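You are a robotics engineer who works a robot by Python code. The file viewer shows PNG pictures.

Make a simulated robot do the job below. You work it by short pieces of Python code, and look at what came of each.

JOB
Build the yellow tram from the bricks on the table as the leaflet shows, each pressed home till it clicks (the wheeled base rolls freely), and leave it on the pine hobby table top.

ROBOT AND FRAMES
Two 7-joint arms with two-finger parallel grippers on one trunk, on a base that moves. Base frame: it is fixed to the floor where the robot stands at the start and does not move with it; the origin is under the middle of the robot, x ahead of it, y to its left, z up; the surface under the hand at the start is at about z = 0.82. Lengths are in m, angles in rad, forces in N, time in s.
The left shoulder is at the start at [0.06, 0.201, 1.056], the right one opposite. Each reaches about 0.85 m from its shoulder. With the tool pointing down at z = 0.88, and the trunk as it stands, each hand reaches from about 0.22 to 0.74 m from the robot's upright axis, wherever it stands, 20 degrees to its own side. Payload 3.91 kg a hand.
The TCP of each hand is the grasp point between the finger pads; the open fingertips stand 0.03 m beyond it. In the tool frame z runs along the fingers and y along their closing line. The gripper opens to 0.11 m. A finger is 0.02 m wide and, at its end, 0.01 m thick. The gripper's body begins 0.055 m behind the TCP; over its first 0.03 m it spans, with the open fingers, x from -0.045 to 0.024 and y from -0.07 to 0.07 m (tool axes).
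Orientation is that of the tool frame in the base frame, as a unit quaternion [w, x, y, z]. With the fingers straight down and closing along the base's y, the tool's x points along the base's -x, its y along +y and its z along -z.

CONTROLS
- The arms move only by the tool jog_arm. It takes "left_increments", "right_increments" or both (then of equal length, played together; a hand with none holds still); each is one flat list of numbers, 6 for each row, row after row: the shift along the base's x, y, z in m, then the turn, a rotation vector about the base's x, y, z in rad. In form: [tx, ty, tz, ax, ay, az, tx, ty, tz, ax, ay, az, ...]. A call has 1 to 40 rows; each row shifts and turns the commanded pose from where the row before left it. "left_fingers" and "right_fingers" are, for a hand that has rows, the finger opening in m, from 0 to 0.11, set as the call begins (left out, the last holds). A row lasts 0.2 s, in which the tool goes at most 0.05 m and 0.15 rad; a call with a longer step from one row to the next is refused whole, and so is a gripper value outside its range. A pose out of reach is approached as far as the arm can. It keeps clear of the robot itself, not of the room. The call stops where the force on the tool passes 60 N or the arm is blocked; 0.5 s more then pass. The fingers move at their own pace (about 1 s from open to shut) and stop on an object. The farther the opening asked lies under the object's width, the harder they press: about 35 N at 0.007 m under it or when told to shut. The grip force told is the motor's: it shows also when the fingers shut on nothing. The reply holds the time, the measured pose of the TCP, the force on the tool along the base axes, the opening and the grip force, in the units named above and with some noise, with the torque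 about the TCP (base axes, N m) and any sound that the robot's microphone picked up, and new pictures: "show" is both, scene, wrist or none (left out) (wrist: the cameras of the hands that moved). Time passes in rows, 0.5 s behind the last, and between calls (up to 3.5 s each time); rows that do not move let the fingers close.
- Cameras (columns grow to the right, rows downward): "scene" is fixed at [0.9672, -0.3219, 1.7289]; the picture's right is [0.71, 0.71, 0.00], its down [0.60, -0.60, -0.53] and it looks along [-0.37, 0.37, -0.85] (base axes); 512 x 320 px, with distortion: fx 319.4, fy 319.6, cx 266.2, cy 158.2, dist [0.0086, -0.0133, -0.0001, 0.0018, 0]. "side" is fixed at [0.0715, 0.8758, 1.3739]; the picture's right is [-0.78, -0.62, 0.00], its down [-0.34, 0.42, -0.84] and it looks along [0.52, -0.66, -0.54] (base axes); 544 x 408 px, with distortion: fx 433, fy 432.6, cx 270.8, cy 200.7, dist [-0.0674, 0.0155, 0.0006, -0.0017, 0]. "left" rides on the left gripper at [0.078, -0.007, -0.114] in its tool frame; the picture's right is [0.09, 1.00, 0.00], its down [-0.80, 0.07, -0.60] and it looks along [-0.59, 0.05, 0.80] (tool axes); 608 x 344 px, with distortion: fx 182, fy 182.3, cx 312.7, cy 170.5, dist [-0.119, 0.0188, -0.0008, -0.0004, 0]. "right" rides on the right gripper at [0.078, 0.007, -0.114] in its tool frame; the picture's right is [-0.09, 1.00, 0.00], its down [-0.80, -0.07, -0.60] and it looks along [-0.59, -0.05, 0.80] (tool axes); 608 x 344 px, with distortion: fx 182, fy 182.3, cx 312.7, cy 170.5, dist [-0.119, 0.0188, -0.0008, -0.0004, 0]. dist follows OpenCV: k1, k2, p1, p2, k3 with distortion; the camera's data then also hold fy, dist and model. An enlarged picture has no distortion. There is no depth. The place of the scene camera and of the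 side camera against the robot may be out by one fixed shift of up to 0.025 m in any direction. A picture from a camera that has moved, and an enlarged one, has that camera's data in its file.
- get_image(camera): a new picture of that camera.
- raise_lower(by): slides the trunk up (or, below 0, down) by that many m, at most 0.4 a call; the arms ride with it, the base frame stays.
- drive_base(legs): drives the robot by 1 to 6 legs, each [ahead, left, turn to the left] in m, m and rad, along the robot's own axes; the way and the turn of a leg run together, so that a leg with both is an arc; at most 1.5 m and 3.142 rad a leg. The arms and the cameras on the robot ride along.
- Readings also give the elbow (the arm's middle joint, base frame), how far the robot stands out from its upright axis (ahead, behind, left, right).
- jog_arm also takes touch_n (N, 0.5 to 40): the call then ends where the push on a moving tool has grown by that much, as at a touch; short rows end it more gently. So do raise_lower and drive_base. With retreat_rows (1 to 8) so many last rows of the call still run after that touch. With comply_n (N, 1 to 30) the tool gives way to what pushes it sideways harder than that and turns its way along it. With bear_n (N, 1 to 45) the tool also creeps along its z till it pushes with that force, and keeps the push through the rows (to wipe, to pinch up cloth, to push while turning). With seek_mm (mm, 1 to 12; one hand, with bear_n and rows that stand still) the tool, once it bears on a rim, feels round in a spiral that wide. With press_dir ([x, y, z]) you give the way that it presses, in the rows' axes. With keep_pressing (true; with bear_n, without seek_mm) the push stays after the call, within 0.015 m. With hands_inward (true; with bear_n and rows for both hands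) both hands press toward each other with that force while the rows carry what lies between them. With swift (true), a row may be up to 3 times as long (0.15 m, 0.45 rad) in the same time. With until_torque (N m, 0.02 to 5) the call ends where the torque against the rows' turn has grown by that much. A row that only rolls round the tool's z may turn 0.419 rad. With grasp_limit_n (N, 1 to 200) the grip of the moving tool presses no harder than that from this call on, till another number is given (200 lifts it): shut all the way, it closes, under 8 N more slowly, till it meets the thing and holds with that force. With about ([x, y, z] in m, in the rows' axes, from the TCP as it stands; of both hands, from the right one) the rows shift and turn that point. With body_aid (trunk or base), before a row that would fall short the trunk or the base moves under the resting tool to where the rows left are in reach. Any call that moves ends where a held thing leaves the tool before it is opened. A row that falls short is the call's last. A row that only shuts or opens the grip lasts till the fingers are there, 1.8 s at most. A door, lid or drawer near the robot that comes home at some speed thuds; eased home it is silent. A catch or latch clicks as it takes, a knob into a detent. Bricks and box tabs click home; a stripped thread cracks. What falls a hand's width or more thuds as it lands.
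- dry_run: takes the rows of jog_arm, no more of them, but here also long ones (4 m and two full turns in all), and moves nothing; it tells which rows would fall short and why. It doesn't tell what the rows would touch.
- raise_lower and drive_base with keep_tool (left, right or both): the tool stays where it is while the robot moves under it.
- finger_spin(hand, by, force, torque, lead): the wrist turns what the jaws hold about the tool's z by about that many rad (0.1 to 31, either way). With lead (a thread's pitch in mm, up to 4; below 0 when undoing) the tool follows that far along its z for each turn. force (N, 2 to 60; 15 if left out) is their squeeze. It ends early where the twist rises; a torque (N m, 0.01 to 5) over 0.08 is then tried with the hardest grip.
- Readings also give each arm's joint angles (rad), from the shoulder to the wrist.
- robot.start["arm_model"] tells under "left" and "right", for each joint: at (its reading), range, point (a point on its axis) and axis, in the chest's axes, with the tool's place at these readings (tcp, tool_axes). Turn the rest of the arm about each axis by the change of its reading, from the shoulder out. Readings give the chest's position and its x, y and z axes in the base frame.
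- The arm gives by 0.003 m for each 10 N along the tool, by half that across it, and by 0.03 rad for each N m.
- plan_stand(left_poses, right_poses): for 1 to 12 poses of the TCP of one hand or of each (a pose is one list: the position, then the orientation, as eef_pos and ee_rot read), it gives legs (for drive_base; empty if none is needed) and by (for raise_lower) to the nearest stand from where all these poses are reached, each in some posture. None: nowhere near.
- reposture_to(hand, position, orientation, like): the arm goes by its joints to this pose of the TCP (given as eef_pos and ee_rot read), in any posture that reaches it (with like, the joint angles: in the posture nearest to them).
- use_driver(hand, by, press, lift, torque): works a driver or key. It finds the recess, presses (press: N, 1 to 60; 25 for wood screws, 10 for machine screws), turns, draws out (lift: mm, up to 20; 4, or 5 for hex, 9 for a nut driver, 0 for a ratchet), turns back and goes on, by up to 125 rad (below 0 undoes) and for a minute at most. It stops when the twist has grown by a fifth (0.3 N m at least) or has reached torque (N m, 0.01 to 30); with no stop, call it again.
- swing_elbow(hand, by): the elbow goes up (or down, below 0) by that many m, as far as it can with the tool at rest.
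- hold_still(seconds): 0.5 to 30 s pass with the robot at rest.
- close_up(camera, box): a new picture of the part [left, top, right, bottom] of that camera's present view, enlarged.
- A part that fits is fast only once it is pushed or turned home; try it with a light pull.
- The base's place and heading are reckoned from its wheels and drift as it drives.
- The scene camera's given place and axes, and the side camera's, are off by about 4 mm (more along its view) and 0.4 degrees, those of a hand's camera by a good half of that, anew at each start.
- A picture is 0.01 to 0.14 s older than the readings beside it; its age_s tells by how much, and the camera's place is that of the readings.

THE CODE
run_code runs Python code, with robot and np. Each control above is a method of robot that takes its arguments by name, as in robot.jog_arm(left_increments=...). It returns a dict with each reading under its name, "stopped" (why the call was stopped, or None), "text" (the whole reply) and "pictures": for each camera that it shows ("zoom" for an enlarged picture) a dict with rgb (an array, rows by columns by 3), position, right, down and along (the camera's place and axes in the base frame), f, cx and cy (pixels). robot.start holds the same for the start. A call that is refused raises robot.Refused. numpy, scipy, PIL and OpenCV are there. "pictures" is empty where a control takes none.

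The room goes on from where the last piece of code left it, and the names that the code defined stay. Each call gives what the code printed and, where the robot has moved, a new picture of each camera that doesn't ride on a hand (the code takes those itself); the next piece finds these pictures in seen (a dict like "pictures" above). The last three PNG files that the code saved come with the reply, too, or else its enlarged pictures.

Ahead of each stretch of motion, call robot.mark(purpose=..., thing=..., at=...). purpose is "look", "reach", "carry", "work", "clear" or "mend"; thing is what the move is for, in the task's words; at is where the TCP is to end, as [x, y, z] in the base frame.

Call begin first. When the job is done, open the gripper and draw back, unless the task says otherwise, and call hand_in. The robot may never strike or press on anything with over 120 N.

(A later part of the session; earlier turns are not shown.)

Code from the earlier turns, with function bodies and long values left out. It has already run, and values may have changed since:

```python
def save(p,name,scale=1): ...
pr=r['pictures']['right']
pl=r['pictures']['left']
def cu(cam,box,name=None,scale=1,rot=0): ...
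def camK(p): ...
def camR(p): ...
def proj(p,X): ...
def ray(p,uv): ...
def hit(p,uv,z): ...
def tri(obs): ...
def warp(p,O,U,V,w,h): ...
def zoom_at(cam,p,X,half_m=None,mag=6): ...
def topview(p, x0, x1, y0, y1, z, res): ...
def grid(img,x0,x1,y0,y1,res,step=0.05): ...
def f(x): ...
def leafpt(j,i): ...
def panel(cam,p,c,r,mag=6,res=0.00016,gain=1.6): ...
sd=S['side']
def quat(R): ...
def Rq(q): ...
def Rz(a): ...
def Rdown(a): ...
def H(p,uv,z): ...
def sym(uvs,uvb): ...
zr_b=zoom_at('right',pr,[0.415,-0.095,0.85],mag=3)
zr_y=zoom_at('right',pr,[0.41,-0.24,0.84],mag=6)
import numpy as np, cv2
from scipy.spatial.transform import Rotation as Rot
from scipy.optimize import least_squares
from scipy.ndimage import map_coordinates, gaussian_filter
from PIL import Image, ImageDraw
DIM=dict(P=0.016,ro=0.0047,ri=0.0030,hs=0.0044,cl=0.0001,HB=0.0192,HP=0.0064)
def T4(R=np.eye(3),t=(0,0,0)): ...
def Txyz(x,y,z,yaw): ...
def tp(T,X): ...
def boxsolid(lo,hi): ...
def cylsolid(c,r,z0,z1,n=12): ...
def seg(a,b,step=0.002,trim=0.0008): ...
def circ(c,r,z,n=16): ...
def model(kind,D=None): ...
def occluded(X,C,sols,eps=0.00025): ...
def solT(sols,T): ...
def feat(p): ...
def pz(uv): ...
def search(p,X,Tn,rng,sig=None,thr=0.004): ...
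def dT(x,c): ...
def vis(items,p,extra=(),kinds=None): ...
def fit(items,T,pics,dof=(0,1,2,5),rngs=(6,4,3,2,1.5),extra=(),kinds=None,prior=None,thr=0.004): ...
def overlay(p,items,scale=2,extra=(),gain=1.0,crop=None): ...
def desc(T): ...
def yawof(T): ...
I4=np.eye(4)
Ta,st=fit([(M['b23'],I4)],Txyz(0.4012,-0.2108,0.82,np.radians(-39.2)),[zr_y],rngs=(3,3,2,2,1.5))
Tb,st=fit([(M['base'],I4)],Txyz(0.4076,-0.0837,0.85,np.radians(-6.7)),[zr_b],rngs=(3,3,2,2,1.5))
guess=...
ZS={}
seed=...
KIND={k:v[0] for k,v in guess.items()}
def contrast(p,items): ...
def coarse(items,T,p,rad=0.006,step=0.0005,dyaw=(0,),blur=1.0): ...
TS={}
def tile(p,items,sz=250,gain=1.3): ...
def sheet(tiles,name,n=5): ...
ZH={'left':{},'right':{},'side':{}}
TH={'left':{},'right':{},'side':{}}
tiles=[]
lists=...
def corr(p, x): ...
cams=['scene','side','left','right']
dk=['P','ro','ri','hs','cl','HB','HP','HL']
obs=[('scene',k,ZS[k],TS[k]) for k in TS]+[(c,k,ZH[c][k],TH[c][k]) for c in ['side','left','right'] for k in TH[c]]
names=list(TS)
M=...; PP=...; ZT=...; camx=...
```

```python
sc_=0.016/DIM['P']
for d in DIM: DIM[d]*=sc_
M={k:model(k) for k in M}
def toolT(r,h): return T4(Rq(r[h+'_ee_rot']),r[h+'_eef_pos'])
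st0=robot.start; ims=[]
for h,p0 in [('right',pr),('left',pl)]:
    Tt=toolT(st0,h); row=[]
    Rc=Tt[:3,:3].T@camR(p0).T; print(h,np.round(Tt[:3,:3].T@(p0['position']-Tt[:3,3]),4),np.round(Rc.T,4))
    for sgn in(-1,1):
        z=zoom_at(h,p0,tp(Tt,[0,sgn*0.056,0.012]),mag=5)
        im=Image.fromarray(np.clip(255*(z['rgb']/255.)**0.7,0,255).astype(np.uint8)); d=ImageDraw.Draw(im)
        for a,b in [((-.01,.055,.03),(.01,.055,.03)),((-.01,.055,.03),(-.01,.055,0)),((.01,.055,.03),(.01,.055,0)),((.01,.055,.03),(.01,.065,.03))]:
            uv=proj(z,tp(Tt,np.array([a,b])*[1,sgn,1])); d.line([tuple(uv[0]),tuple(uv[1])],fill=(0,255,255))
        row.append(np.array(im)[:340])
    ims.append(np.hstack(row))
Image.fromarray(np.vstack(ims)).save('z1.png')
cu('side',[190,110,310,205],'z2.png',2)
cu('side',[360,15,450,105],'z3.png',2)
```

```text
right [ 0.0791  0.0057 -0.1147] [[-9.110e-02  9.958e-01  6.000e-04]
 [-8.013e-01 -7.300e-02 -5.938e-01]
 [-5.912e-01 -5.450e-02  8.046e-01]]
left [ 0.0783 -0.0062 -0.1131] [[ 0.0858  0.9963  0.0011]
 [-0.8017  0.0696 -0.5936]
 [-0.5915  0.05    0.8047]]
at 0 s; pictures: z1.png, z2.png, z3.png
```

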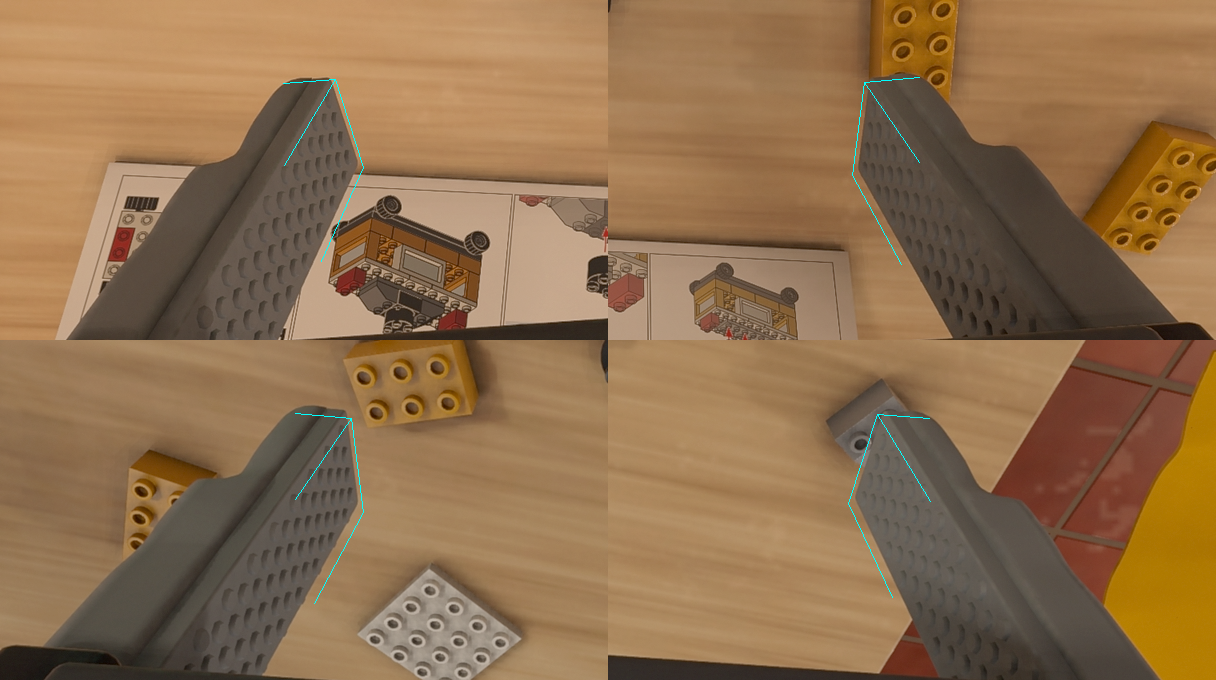

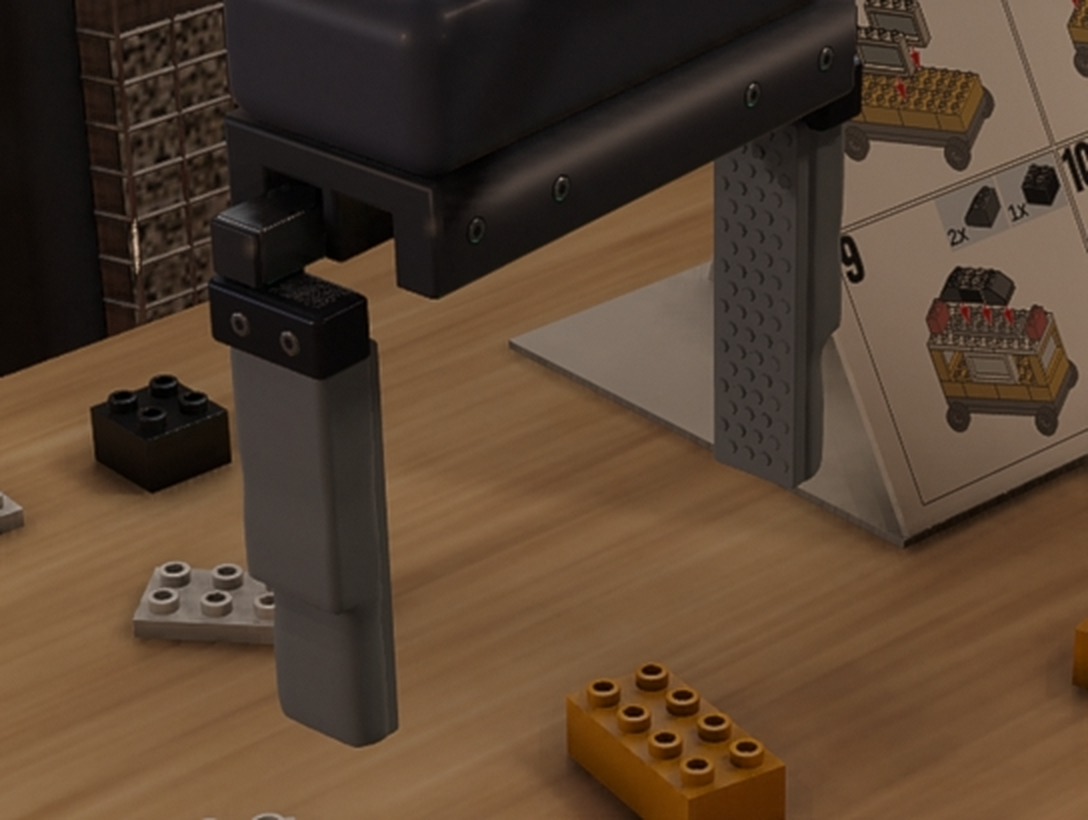

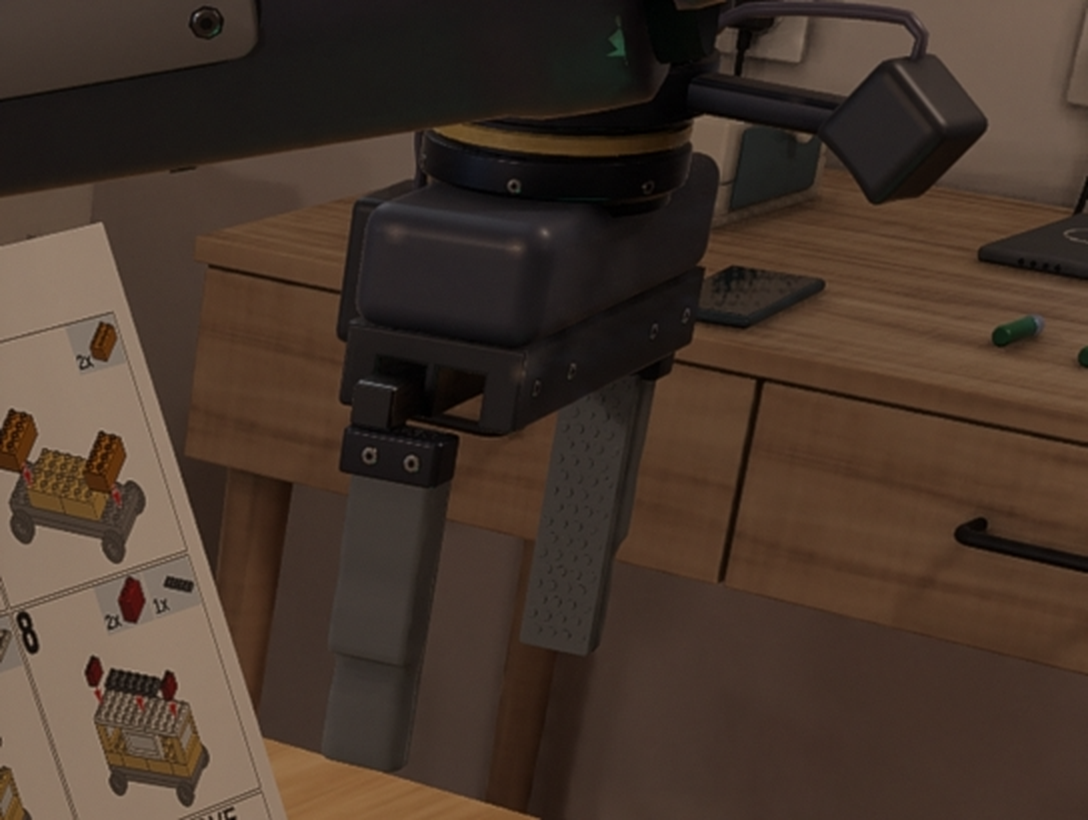

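```python
src3=r'''
from scipy.ndimage import gaussian_filter1d
TIP=0.030
LOG=[]
def upd(r,show=True,hands=('left','right')):
    global cur
    cur=r; LOG.append({k:v for k,v in r.items() if k!='pictures'})
    if show:
        for h in hands:
            T=toolT(r,h); print(h,'pos',r[h+'_eef_pos'],'psi %.1f'%np.degrees(psi(T)),'lean',np.round(np.degrees(T[:2,2]),2),'F',r[h+'_wrist_force'],'M',r[h+'_ft_torque'],'gap',r[h+'_finger_gap'],'grip',r[h+'_grip_force'])
        ex=[l for l in r['text'].split('\n') if not l.startswith(('left_','right_','chest','stands out','robot x','trunk travel'))]
        print('  ',' | '.join(ex),'| stopped:',r['stopped'])
    return r
def psi(T): return float(np.arctan2(-T[1,0],-T[0,0]))
def path_rows(T0,wps,R1,vmax=0.04,wmax=0.13,smooth=0.02,rspan=(0.0,1.0),nmin=2,turn=None):
    P=np.vstack([T0[:3,3]]+[np.array(w,float) for w in wps]); d=np.r_[0,np.cumsum(np.linalg.norm(np.diff(P,axis=0),axis=1))]; L=max(d[-1],1e-6)
    s=np.linspace(0,L,400); Q=np.stack([np.interp(s,d,P[:,i]) for i in range(3)],1)
    if len(P)>2 and smooth>0:
        ext=np.vstack([2*Q[0]-Q[:0:-1],Q,2*Q[-1]-Q[-2::-1]]); Q=gaussian_filter1d(ext,min(smooth/L*399,95),axis=0)[399:799]
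    rv=Rot.from_matrix(R1@T0[:3,:3].T).as_rotvec()
    if turn is not None and rv[2]*turn<0 and np.linalg.norm(rv)>1: rv=rv*(1-2*np.pi/np.linalg.norm(rv))
    u=np.clip((s/L-rspan[0])/(rspan[1]-rspan[0]),0,1); u=0.5*u+0.5*u*u*(3-2*u)
    cost=np.r_[0,np.cumsum(np.hypot(np.linalg.norm(np.diff(Q,axis=0),axis=1)/vmax,np.diff(u)*np.linalg.norm(rv)/wmax)+1e-9)]
    n=max(nmin,int(np.ceil(cost[-1]+2)))
    while True:
        w=np.minimum(np.minimum(np.arange(1,n+1),np.arange(n,0,-1))/2.6,1.0); t=np.r_[0,np.cumsum(w)]/w.sum()*cost[-1]
        if np.diff(t).max()<=1.05: break
        n+=1
    Pn=np.stack([np.interp(t,cost,Q[:,i]) for i in range(3)],1); un=np.interp(t,cost,u)
    return np.hstack([np.diff(Pn,axis=0),np.diff(un)[:,None]*rv])
def flat(rows): return [float(round(x,6)) for x in np.asarray(rows).ravel()]
def jog(rows,fingers=None,show=True,delay=None,**kw):
    """rows: {hand: array}"""
    delay=delay or {}
    rows={h:np.vstack([np.zeros((delay.get(h,0),6)),np.asarray(r,float).reshape(-1,6)]) for h,r in rows.items()}
    n=max(len(r) for r in rows.values()); a={}
    for h,r in rows.items(): a[h+'_increments']=flat(np.vstack([r,np.zeros((n-len(r),6))]))
    for h,g in (fingers or {}).items(): a[h+'_fingers']=float(g)
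    return upd(robot.jog_arm(**a,**kw),show,tuple(rows))
def dry(rows):
    n=max(len(r) for r in rows.values())
    return robot.dry_run(**{h+'_increments':flat(np.vstack([r,np.zeros((n-len(r),6))])) for h,r in rows.items()})['text']
def mark(purpose,thing,at): robot.mark(purpose=purpose,thing=thing,at=[round(float(x),4) for x in at])
def tool(h): return toolT(cur,h)
def camT(p): return T4(camR(p).T,p['position'])
'''
exec(src3); open('bricks_part3.py','w').write(src3)
cur=robot.start
ZT=0.8205
PT={k:Txyz(PP[k][0],PP[k][1]+(PP[k][1]-0.2)*0.0057,ZT,PP[k][2]) for k in names}
TB,st=fit([(M['base'],I4)],Tb,[zr_b],rngs=(2,2,1.5)); print(desc(TB),st)
T,st=fit([(M['b23'],I4)],Ta,[zr_y],rngs=(2,2,1.5)); print(desc(T),st, desc(PT['Y1']))
g=PT['Y1']; hov=[g[0,3],g[1,3],ZT+0.0235+0.025+TIP]
rows=path_rows(tool('right'),[[0.41,-0.19,0.97],hov],Rdown(yawof(g)),rspan=(0,0.9)); print(np.round(rows,3)); print(dry({'right':rows}))
```

```text
xyz 0.4073 -0.0838 0.8526 yaw -6.77 tilt(x,y) 0.00 0.00 {'n': 1296, 'med': 0.23, 'sd': array([0.02 , 0.023, 0.121, 0.042])}
xyz 0.4012 -0.2109 0.8201 yaw -39.54 tilt(x,y) 0.00 0.00 {'n': 307, 'med': 0.166, 'sd': array([0.034, 0.126, 0.294, 0.12 ])} xyz 0.4010 -0.2101 0.8205 yaw -39.75 tilt(x,y) 0.00 -0.00
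[[-0.002 -0.009 -0.008  0.    -0.    -0.022]
 [-0.004 -0.017 -0.014  0.    -0.    -0.053]
 [-0.005 -0.02  -0.017  0.    -0.    -0.081]
 [-0.004 -0.018 -0.015  0.    -0.    -0.087]
 [-0.004 -0.018 -0.015  0.    -0.    -0.089]
 [-0.004 -0.017 -0.015  0.    -0.    -0.089]
 [-0.004 -0.017 -0.016  0.    -0.    -0.088]
 [-0.004 -0.015 -0.02   0.    -0.    -0.085]
 [-0.004 -0.01  -0.026  0.    -0.    -0.074]
 [-0.003 -0.007 -0.024  0.    -0.    -0.027]
 [-0.002 -0.004 -0.013  0.    -0.    -0.   ]]
every row is in reach
at 0 s; pictures: scene, side
```

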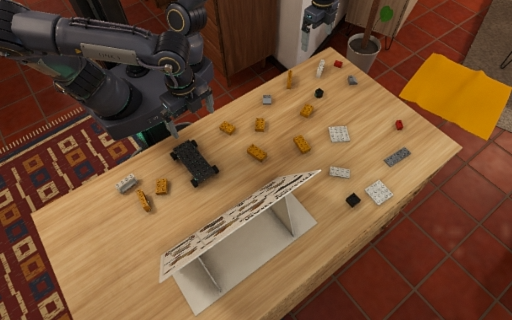

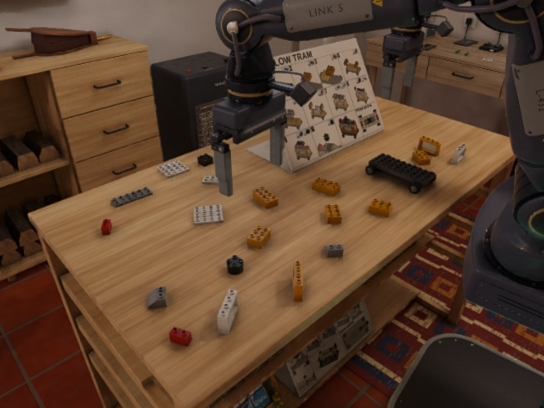

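```python
mark('reach','yellow 2x3 brick',hov)
rows=path_rows(tool('right'),[[0.403,-0.205,0.95],hov],Rdown(yawof(g)),rspan=(0,0.9))
r=jog({'right':rows},{'right':0.05},show=True)
print(hov, np.degrees(yawof(g)))
p=robot.get_image(camera='right')['pictures']['right']
Tt=tool('right'); print(np.round(np.linalg.inv(Tt)@camT(p),4))
def fingersol(Tt,gap):
    s=[boxsolid((-0.0105,gap/2-0.0005,-0.06),(0.0105,gap/2+0.015,0.0303)),boxsolid((-0.0105,-gap/2-0.015,-0.06),(0.0105,-gap/2+0.0005,0.0303)),boxsolid((-0.045,-0.07,-0.085),(0.024,0.07,-0.052))]
    return solT(s,Tt)
z=zoom_at('right',p,g[:3,3]+[0,0,0.015],mag=4); z['occ']=fingersol(Tt,cur['right_finger_gap'])
it=[(M['b23'],I4)]
T=coarse(it,g,z,0.004); T,st=fit(it,T,[z],rngs=(6,4,3,2,2)); print(desc(T),st)
overlay(z,[(M['b23'],T)]).save('z1.png'); save(p,'z2.png',2)
```

```text
right pos [0.3991, -0.2138, 0.8997] psi -39.6 lean [ 0.14 -0.29] F [0.5, -0.3, 0.9] M [-0.01, 0.02, -0.01] gap 0.0502 grip 0.0
   time: 3.4 | right joints allow a turn about the tool's z of: [3.316, -4.712] | stopped: None
[np.float64(0.4010095550036409), np.float64(-0.2101401815379898), 0.899] -39.751689957298886
[[-9.070e-02 -8.016e-01 -5.909e-01  7.720e-02]
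 [ 9.959e-01 -7.320e-02 -5.360e-02  7.500e-03]
 [-3.000e-04 -5.933e-01  8.050e-01 -1.148e-01]
 [ 0.000e+00  0.000e+00  0.000e+00  1.000e+00]]
xyz 0.4032 -0.2104 0.8207 yaw -39.63 tilt(x,y) 0.00 0.00 {'n': 284, 'med': 0.293, 'sd': array([0.046, 0.043, 0.139, 0.114])}
at 3 s; pictures: scene, side, z1.png, z2.png
```

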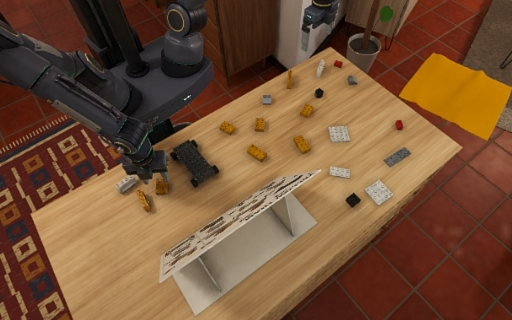

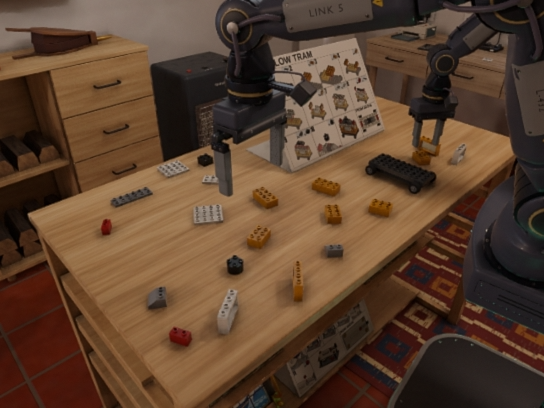

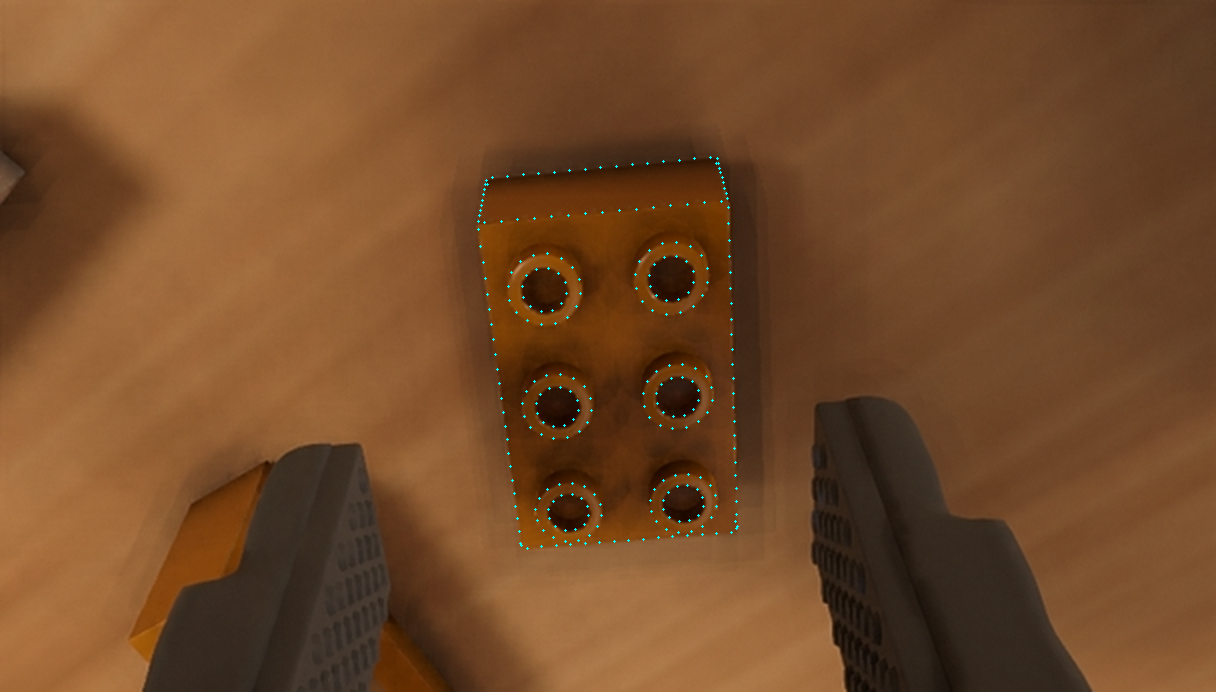

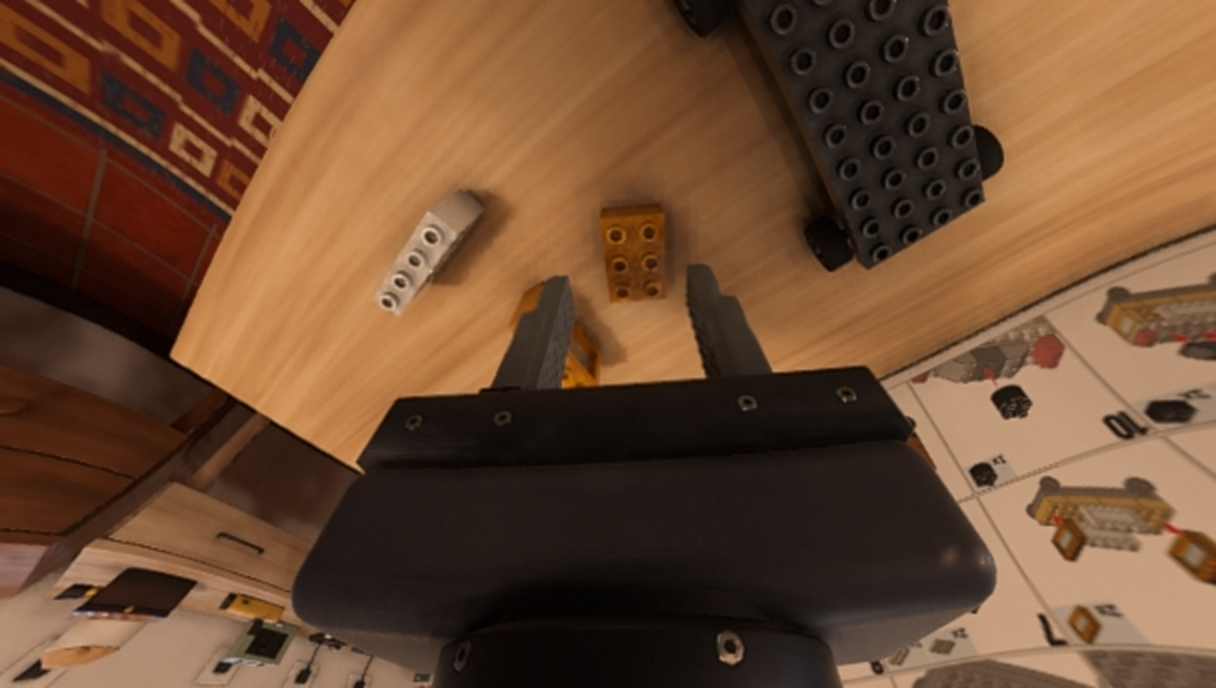

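```python
for i in range(2):
    p=robot.get_image(camera='right')['pictures']['right']; print(p['position'],p['along'],p['age_s'])
print(z['position'])
print(LOG[-1]['text'])
CAL={'right':[],'left':[]}
zb1=zoom_at('right',p,TB[:3,3],mag=2); zw1=zoom_at('right',p,PT['WW1'][:3,3]+[0,0,0.02],mag=4)
it=[(M['base'],I4)]; T1=coarse(it,TB,zb1,0.005); T1,st=fit(it,T1,[zb1],dof=range(6)); print('base',desc(T1),st)
T0_,st=fit(it,TB,[zr_b],dof=range(6),rngs=(2,2,1.5)); print('base0',desc(T0_),st)
it=[(M['win'],I4)]; T2=coarse(it,PT['WW1'],zw1,0.005); T2,st=fit(it,T2,[zw1]); print('WW1',desc(T2),st)
T0_,st=fit(it,TH['right']['WW1'],[ZH['right']['WW1']],rngs=(2,2,1.5)); print('WW1 0',desc(T0_),st)
overlay(zb1,[(M['base'],T1)],gain=1.6).save('z1.png')
```

```text
[ 0.3441 -0.1582  1.0141] [ 0.4229 -0.4222 -0.8018] 0.038
[ 0.3441 -0.1582  1.0141] [ 0.4229 -0.4222 -0.8018] 0.038
[ 0.3441 -0.1582  1.0141]
time: 3.4
left_eef_pos: [0.4545, 0.4458, 1.071]
left_ee_rot: [0.001, -0.001, 1.0, -0.001]
left_wrist_force: [-0.3, 0.0, -0.4]
left_ft_torque: [-0.04, -0.01, -0.02]
left_finger_gap: 0.1099
left_grip_force: 0.1
left_joint angles: [0.267, 0.316, -0.094, 1.36, -0.318, 1.347, -0.304]
left_elbow: [0.1598, 0.339, 1.348]
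right_eef_pos: [0.3991, -0.2138, 0.8997]
right_ee_rot: [0.002, 0.339, 0.941, -0.002]
right_wrist_force: [0.5, -0.3, 0.9]
right_ft_torque: [-0.01, 0.02, -0.01]
right_finger_gap: 0.0502
right_grip_force: 0.0
right_joint angles: [0.208, 0.476, 0.222, 2.042, -0.681, 0.75, 1.216]
right_elbow: [0.2116, -0.3339, 1.3246]
right joints allow a turn about the tool's z of: [3.316, -4.712]
trunk travel left (down, up): [-0.5, 0.09]
robot x, y, heading: [0.0028, 0.0003, 0.002]
stands out: [0.501, 0.287, 0.516, 0.386]
chest position: [0.0014, 0.0142, 1.0572]
chest axes: [[1.0, 0.0, -0.0017], [0.0, 0.9999, -0.0136], [0.0017, 0.0136, 0.9999]]
base xyz 0.4093 -0.0834 0.8519 yaw -6.67 tilt(x,y) -0.02 -0.15 {'n': 925, 'med': 0.172, 'sd': array([0.045, 0.046, 0.099, 0.106, 0.103, 0.045])}
base0 xyz 0.4073 -0.0838 0.8525 yaw -6.76 tilt(x,y) -0.19 -0.01 {'n': 1299, 'med': 0.231, 'sd': array([0.021, 0.027, 0.143, 0.438, 0.233, 0.044])}
WW1 xyz 0.3221 -0.2827 0.8210 yaw 89.55 tilt(x,y) 0.00 0.00 {'n': 268, 'med': 0.246, 'sd': array([0.025, 0.115, 0.15 , 0.077])}
WW1 0 xyz 0.3200 -0.2824 0.8221 yaw 89.51 tilt(x,y) 0.00 0.00 {'n': 266, 'med': 0.25, 'sd': array([0.051, 0.27 , 0.397, 0.08 ])}
at 3 s; pictures: z1.png
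```

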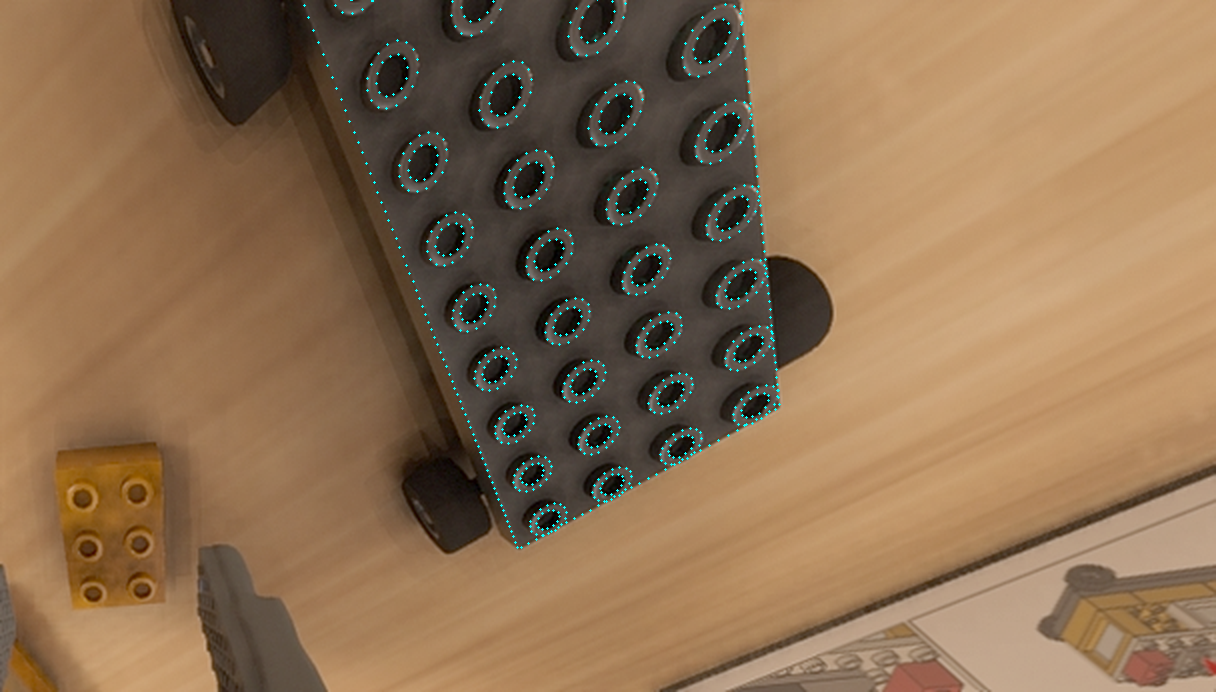

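```python
TCs={'right':[np.linalg.inv(toolT(robot.start,'right'))@camT(pr),np.linalg.inv(tool('right'))@camT(p)],'left':[np.linalg.inv(toolT(robot.start,'left'))@camT(pl)]}
def meanT(L): return T4(Rot.from_matrix([T[:3,:3] for T in L]).mean().as_matrix(),np.mean([T[:3,3] for T in L],0))
NOM={'right':T4(t=(0.078,0.007,-0.114)),'left':T4(t=(0.078,-0.007,-0.114))}
def TC(h):
    T=meanT(TCs[h]); n=len(TCs[h]); T[:3,3]=(T[:3,3]*n+NOM[h][:3,3]*3)/(n+3); return T
PIC={}
def snap(h):
    p=robot.get_image(camera=h)['pictures'][h]; PIC[h]=p
    D=np.linalg.inv(toolT(cur,h))@camT(p)
    if np.linalg.norm(D[:3,3]-NOM[h][:3,3])<0.004: TCs[h].append(D)
    return p,camT(p)@np.linalg.inv(TC(h))
def tool(h): return snap(h)[1]
def zoomw(h,X,mag=4):
    p,Tt=snap(h); z=zoom_at(h,p,X,mag=mag); z['occ']=fingersol(camT(z)@np.linalg.inv(TC(h)),cur[h+'_finger_gap']); return z
PT['Y1']=T
Tt=camT(p)@np.linalg.inv(TC('right')); print(Tt[:3,3])
tg=[T[0,3],T[1,3],ZT+0.0075+TIP]
mark('reach','yellow 2x3 brick',tg)
rows=path_rows(Tt,[[tg[0],tg[1],tg[2]+0.018],tg],Rdown(yawof(T)),vmax=0.02,smooth=0.005,rspan=(0,0.6))
r=jog({'right':rows})
print(tg,tool('right')[:3,3])
r=jog({'right':np.zeros(6)},{'right':0.0})
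p,Tt=snap('right'); print(Tt[:3,3])
z=zoomw('right',T[:3,3]+[0,0,0.012],mag=4)
it=[(M['b23'],I4)]
T2=coarse(it,T,z,0.003); T2,st=fit(it,T2,[z],dof=range(6)); print(desc(T2),st)
print('in tool',np.round(np.linalg.inv(Tt)@T2,4))
overlay(z,[(M['b23'],T2)]).save('z1.png')
```

```text
[ 0.40017176 -0.21376383  0.90019021]
right pos [0.403, -0.2096, 0.8547] psi -39.9 lean [-0.03  0.25] F [-0.5, -0.7, 0.4] M [0.01, 0.0, 0.02] gap 0.0502 grip 0.2
   time: 4.7 | right joints allow a turn about the tool's z of: [3.316, -4.712] | stopped: None
[np.float64(0.4032068443993388), np.float64(-0.21039274341816883), 0.858] [ 0.4033762  -0.21004171  0.8558988 ]
right pos [0.4027, -0.2092, 0.8554] psi -39.6 lean [-0.07  0.15] F [-0.3, -0.2, 1.0] M [0.02, 0.03, 0.01] gap 0.0304 grip 35.0
   time: 6.0 | right joints allow a turn about the tool's z of: [3.316, -4.712] | stopped: None
[ 0.40285702 -0.2097783   0.85626079]
xyz 0.4036 -0.2088 0.8208 yaw -39.61 tilt(x,y) -0.38 0.08 {'n': 261, 'med': 0.289, 'sd': array([0.058, 0.071, 0.105, 0.237, 0.21 , 0.132])}
in tool [[-1.      0.0013  0.0068  0.    ]
 [ 0.0012  1.     -0.0032  0.0013]
 [-0.0068 -0.0032 -1.      0.0355]
 [ 0.      0.      0.      1.    ]]
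at 6 s; pictures: scene, side, z1.png
```

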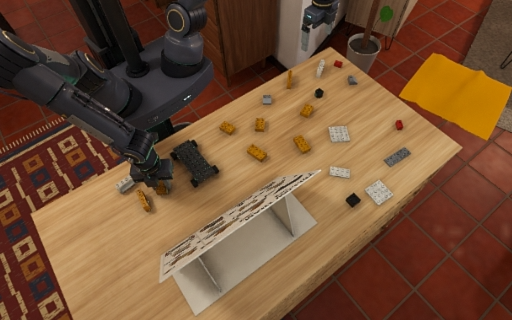

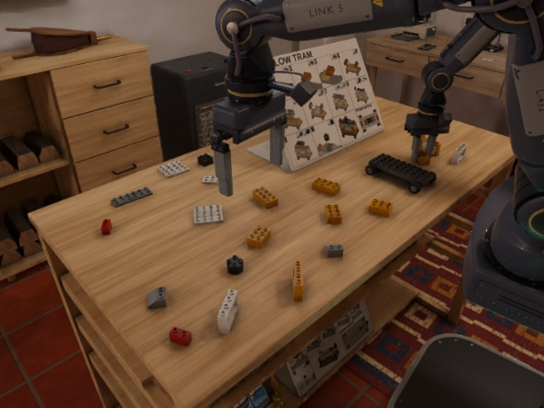

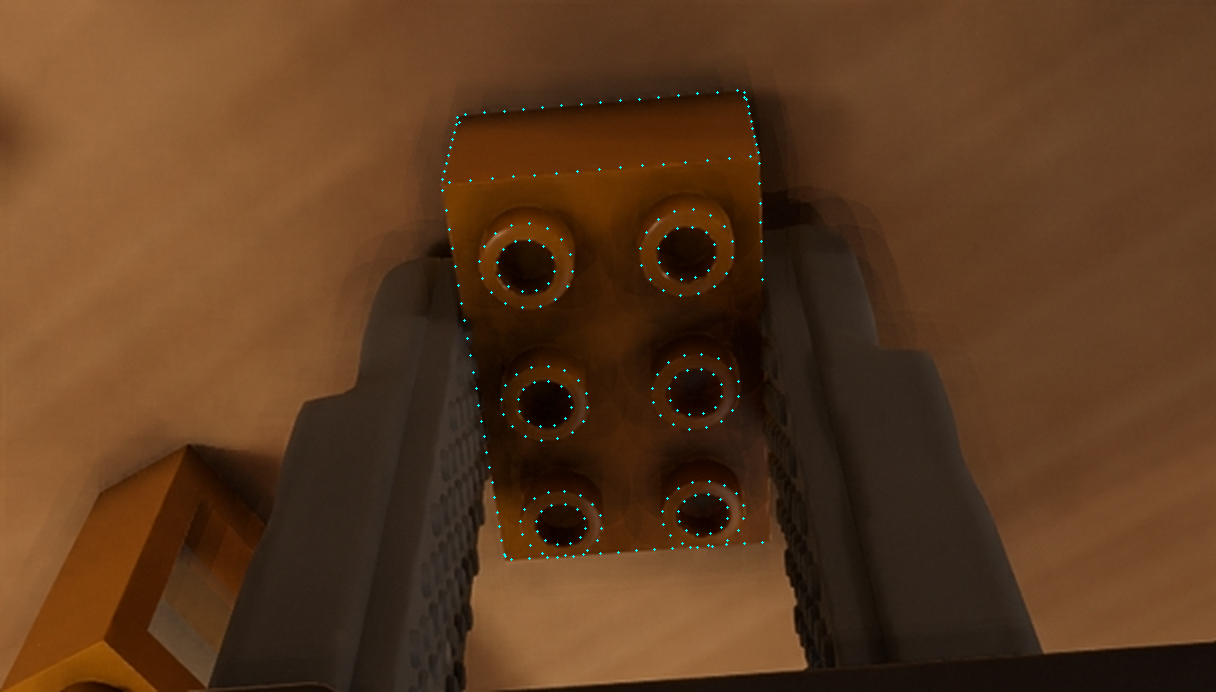

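```python
BIAS={'right':np.array([0,-0.0013,0]),'left':np.zeros(3)}
def TC(h):
    T=meanT(TCs[h]); n=len(TCs[h]); T[:3,3]=(T[:3,3]*n+NOM[h][:3,3]*3)/(n+3)+BIAS[h]; return T
Tt=tool('right')
HELD={'right':np.linalg.inv(Tt)@T2}
TB=Txyz(0.4093,-0.0834,0.8520,np.radians(-6.7))
HB=0.0192; HP=0.0064
SLOT={'Y1':Txyz(0.024,-0.016,0,0)}
def tool_for(h,k,dz):
    return TB@T4(t=(0,0,dz))@SLOT[k]@np.linalg.inv(HELD[h])
G=tool_for('right','Y1',0.014); G[:3,:3]=Rdown(psi(G)); print(G[:3,3],np.degrees(psi(G)))
mark('carry','yellow 2x3 brick',G[:3,3])
p0=Tt[:3,3]; p1=G[:3,3]
rows=path_rows(Tt,[[p0[0],p0[1]+0.005,p1[2]+0.02],[p1[0],p1[1],p1[2]+0.02],p1],G[:3,:3],smooth=0.012,rspan=(0.2,0.85))
r=jog({'right':rows})
p,Tt=snap('right'); print(Tt[:3,3])
z=zoomw('right',tp(Tt@HELD['right'],[0,0,0.01]),mag=4)
it=[(M['b23'],I4)]
T2,st=fit(it,Tt@HELD['right'],[z],dof=range(6)); print(desc(T2),st); print('in tool',np.round(np.linalg.inv(Tt)@T2,4))
zb=zoomw('right',tp(TB,[-0.005,0,0]),mag=2)
ex=solT(M['b23']['sol'],T2); zb['occ']+=ex
it=[(M['base'],I4)]; T1=coarse(it,TB,zb,0.004); T1,st=fit(it,T1,[zb],dof=range(6)); print('base',desc(T1),st)
print('rel',desc(np.linalg.inv(T1@SLOT['Y1'])@T2))
overlay(z,[(M['b23'],T2)]).save('z1.png'); overlay(zb,[(M['base'],T1)],gain=1.6).save('z2.png')
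```

```text
[ 0.43144085 -0.10185583  0.90127991] -6.751845000950133
right pos [0.4293, -0.1014, 0.9003] psi -7.1 lean [0.12 0.11] F [0.0, 1.4, -0.1] M [-0.04, 0.03, 0.01] gap 0.0304 grip 34.6
   time: 8.2 | right joints allow a turn about the tool's z of: [3.491, -4.363] | stopped: None
[ 0.42946913 -0.10212339  0.90114571]
xyz 0.4295 -0.1024 0.8662 yaw -6.95 tilt(x,y) -0.54 -0.31 {'n': 258, 'med': 0.333, 'sd': array([0.067, 0.064, 0.102, 0.294, 0.175, 0.136])}
in tool [[-1.00e+00  1.20e-03  6.40e-03  0.00e+00]
 [ 1.10e-03  1.00e+00 -5.10e-03 -3.00e-04]
 [-6.40e-03 -5.10e-03 -1.00e+00  3.49e-02]
 [ 0.00e+00  0.00e+00  0.00e+00  1.00e+00]]
base xyz 0.4088 -0.0838 0.8521 yaw -6.70 tilt(x,y) -0.02 0.27 {'n': 818, 'med': 0.229, 'sd': array([0.022, 0.024, 0.078, 0.309, 0.161, 0.049])}
rel xyz -0.0012 -0.0001 0.0141 yaw -0.25 tilt(x,y) -0.45 -0.63
at 8 s; pictures: scene, side, z1.png, z2.png
```

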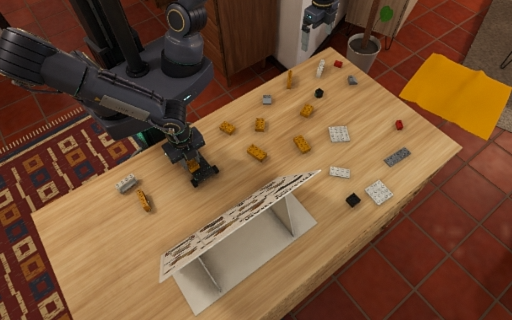

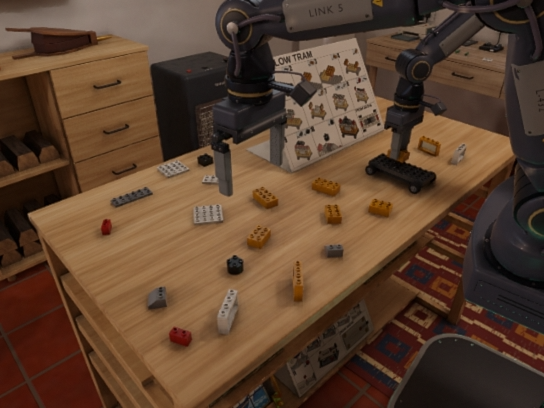

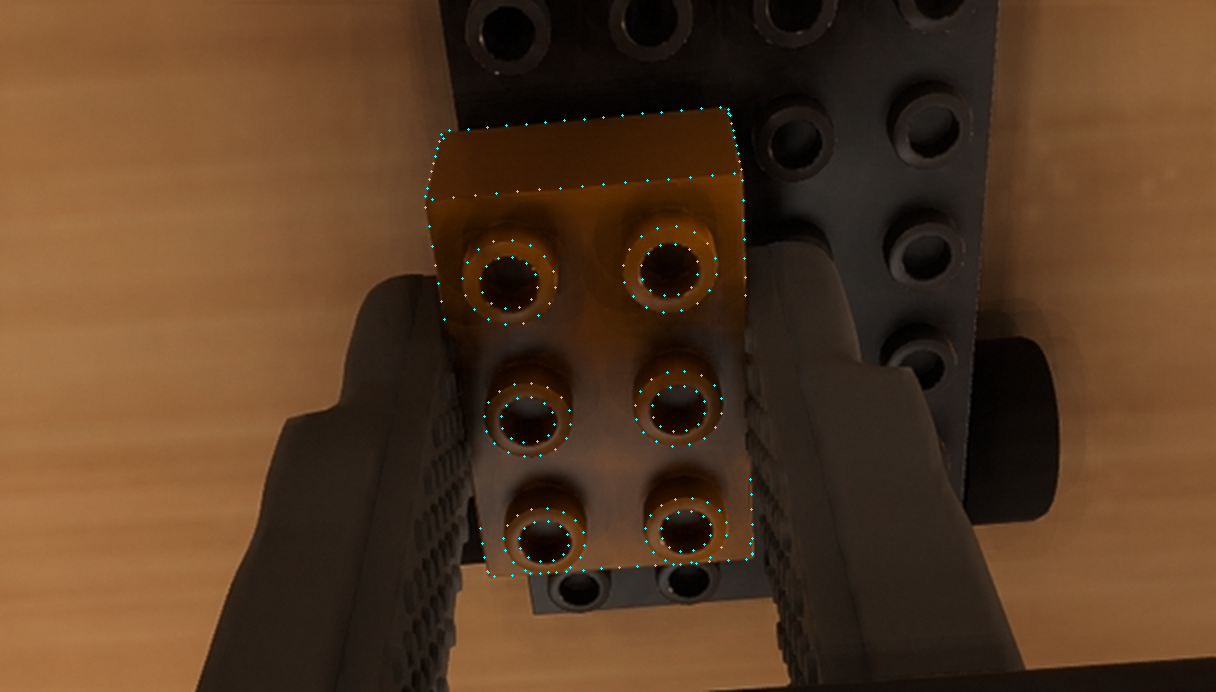

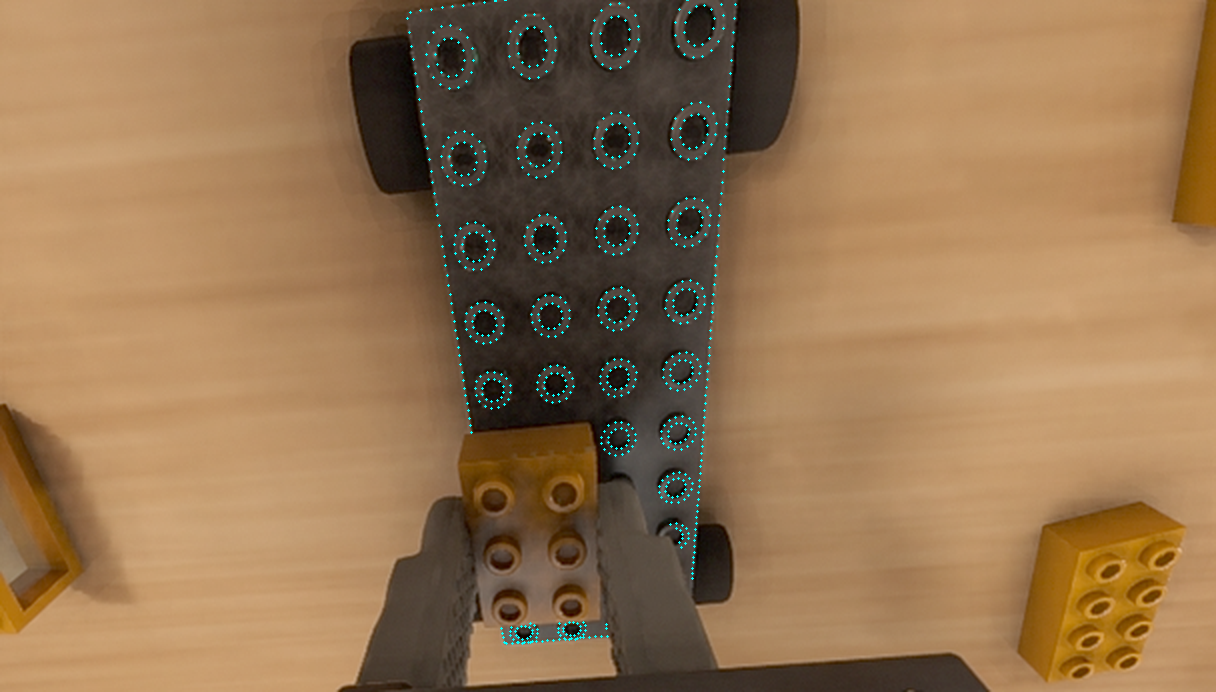

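```python
TB=Txyz(*T1[:3,3],yawof(T1)); HELD['right']=np.linalg.inv(Tt)@T2
goal=TB@SLOT['Y1']; d=goal[:3,3]-T2[:3,3]; dy=yawof(goal)-yawof(T2)
rows=[[d[0]*.6,d[1]*.6,-0.003,0,0,dy*.6],[d[0]*.4,d[1]*.4,-0.003,0,0,dy*.4]]+[[0,0,-0.0015,0,0,0]]*7
mark('carry','yellow 2x3 brick',Tt[:3,3]+d)
r=jog({'right':rows},touch_n=4)
def measure(h,k,built=(),mag=4,magb=2,save_=True,cdof=(0,1,2,5),look=(-0.005,0,0),crs=0.003):
    p,Tt=snap(h); m=M[KIND[k]]
    z=zoomw(h,tp(Tt@HELD[h],[0,0,m['H']*0.6]),mag=mag)
    T2,s2=fit([(m,I4)],Tt@HELD[h],[z],dof=range(6))
    zb=zoomw(h,tp(TB,look),mag=magb); zb['occ']+=solT(m['sol'],T2)
    it=[(M['base'],I4)]+[(M[KIND[b]],SLOT[b]) for b in built]
    T1=coarse(it,TB,zb,crs); T1,s1=fit(it,T1,[zb],dof=range(6),rngs=(4,3,2,1.5))
    print('tool',np.round(Tt[:3,3],4),'| in tool',np.round((np.linalg.inv(Tt)@T2)[:3,3]*1e3,1),s2['med'],s2['n'])
    print('tram',desc(T1),s1['med'],s1['n']); print('part',desc(T2)); print('rel ',desc(np.linalg.inv(T1@SLOT[k])@T2))
    if save_:
        overlay(z,[(m,T2)],gain=1.4).save('z1.png'); overlay(zb,[(a,T1@b) for a,b in it],gain=1.5).save('z2.png')
    return Tt,T1,T2
Tt,T1,T2=measure('right','Y1')
save(zoom_at('side',corr(sd,camx['side']),T2[:3,3]+[0,0,0.01]),'z3.png',2)
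```

```text
right pos [0.4309, -0.1022, 0.8924] psi -6.5 lean [ 0.11 -0.01] F [-0.7, 0.9, -0.2] M [-0.01, 0.04, -0.02] gap 0.0304 grip 35.3
   time: 10.0 | right joints allow a turn about the tool's z of: [3.491, -4.363] | stopped in row 6 (right hand): the force on the tool changed by as much as was asked; the commanded pose now lies on the row's line, as far along as the tool got | stopped: stopped in row 6 (right hand): the force on the tool changed by as much as was asked; the commanded pose now lies on the row's line, as far along as the tool got
tool [ 0.4307 -0.1003  0.8914] | in tool [-0.1 -0.6 34.9] 0.294 257
tram xyz 0.4078 -0.0826 0.8511 yaw -6.61 tilt(x,y) -0.17 0.25 0.229 777
part xyz 0.4308 -0.1008 0.8566 yaw -6.43 tilt(x,y) -0.66 -0.41
rel  xyz 0.0010 0.0006 0.0054 yaw 0.18 tilt(x,y) -0.41 -0.71
at 10 s; pictures: scene, side, z1.png, z2.png, z3.png
```

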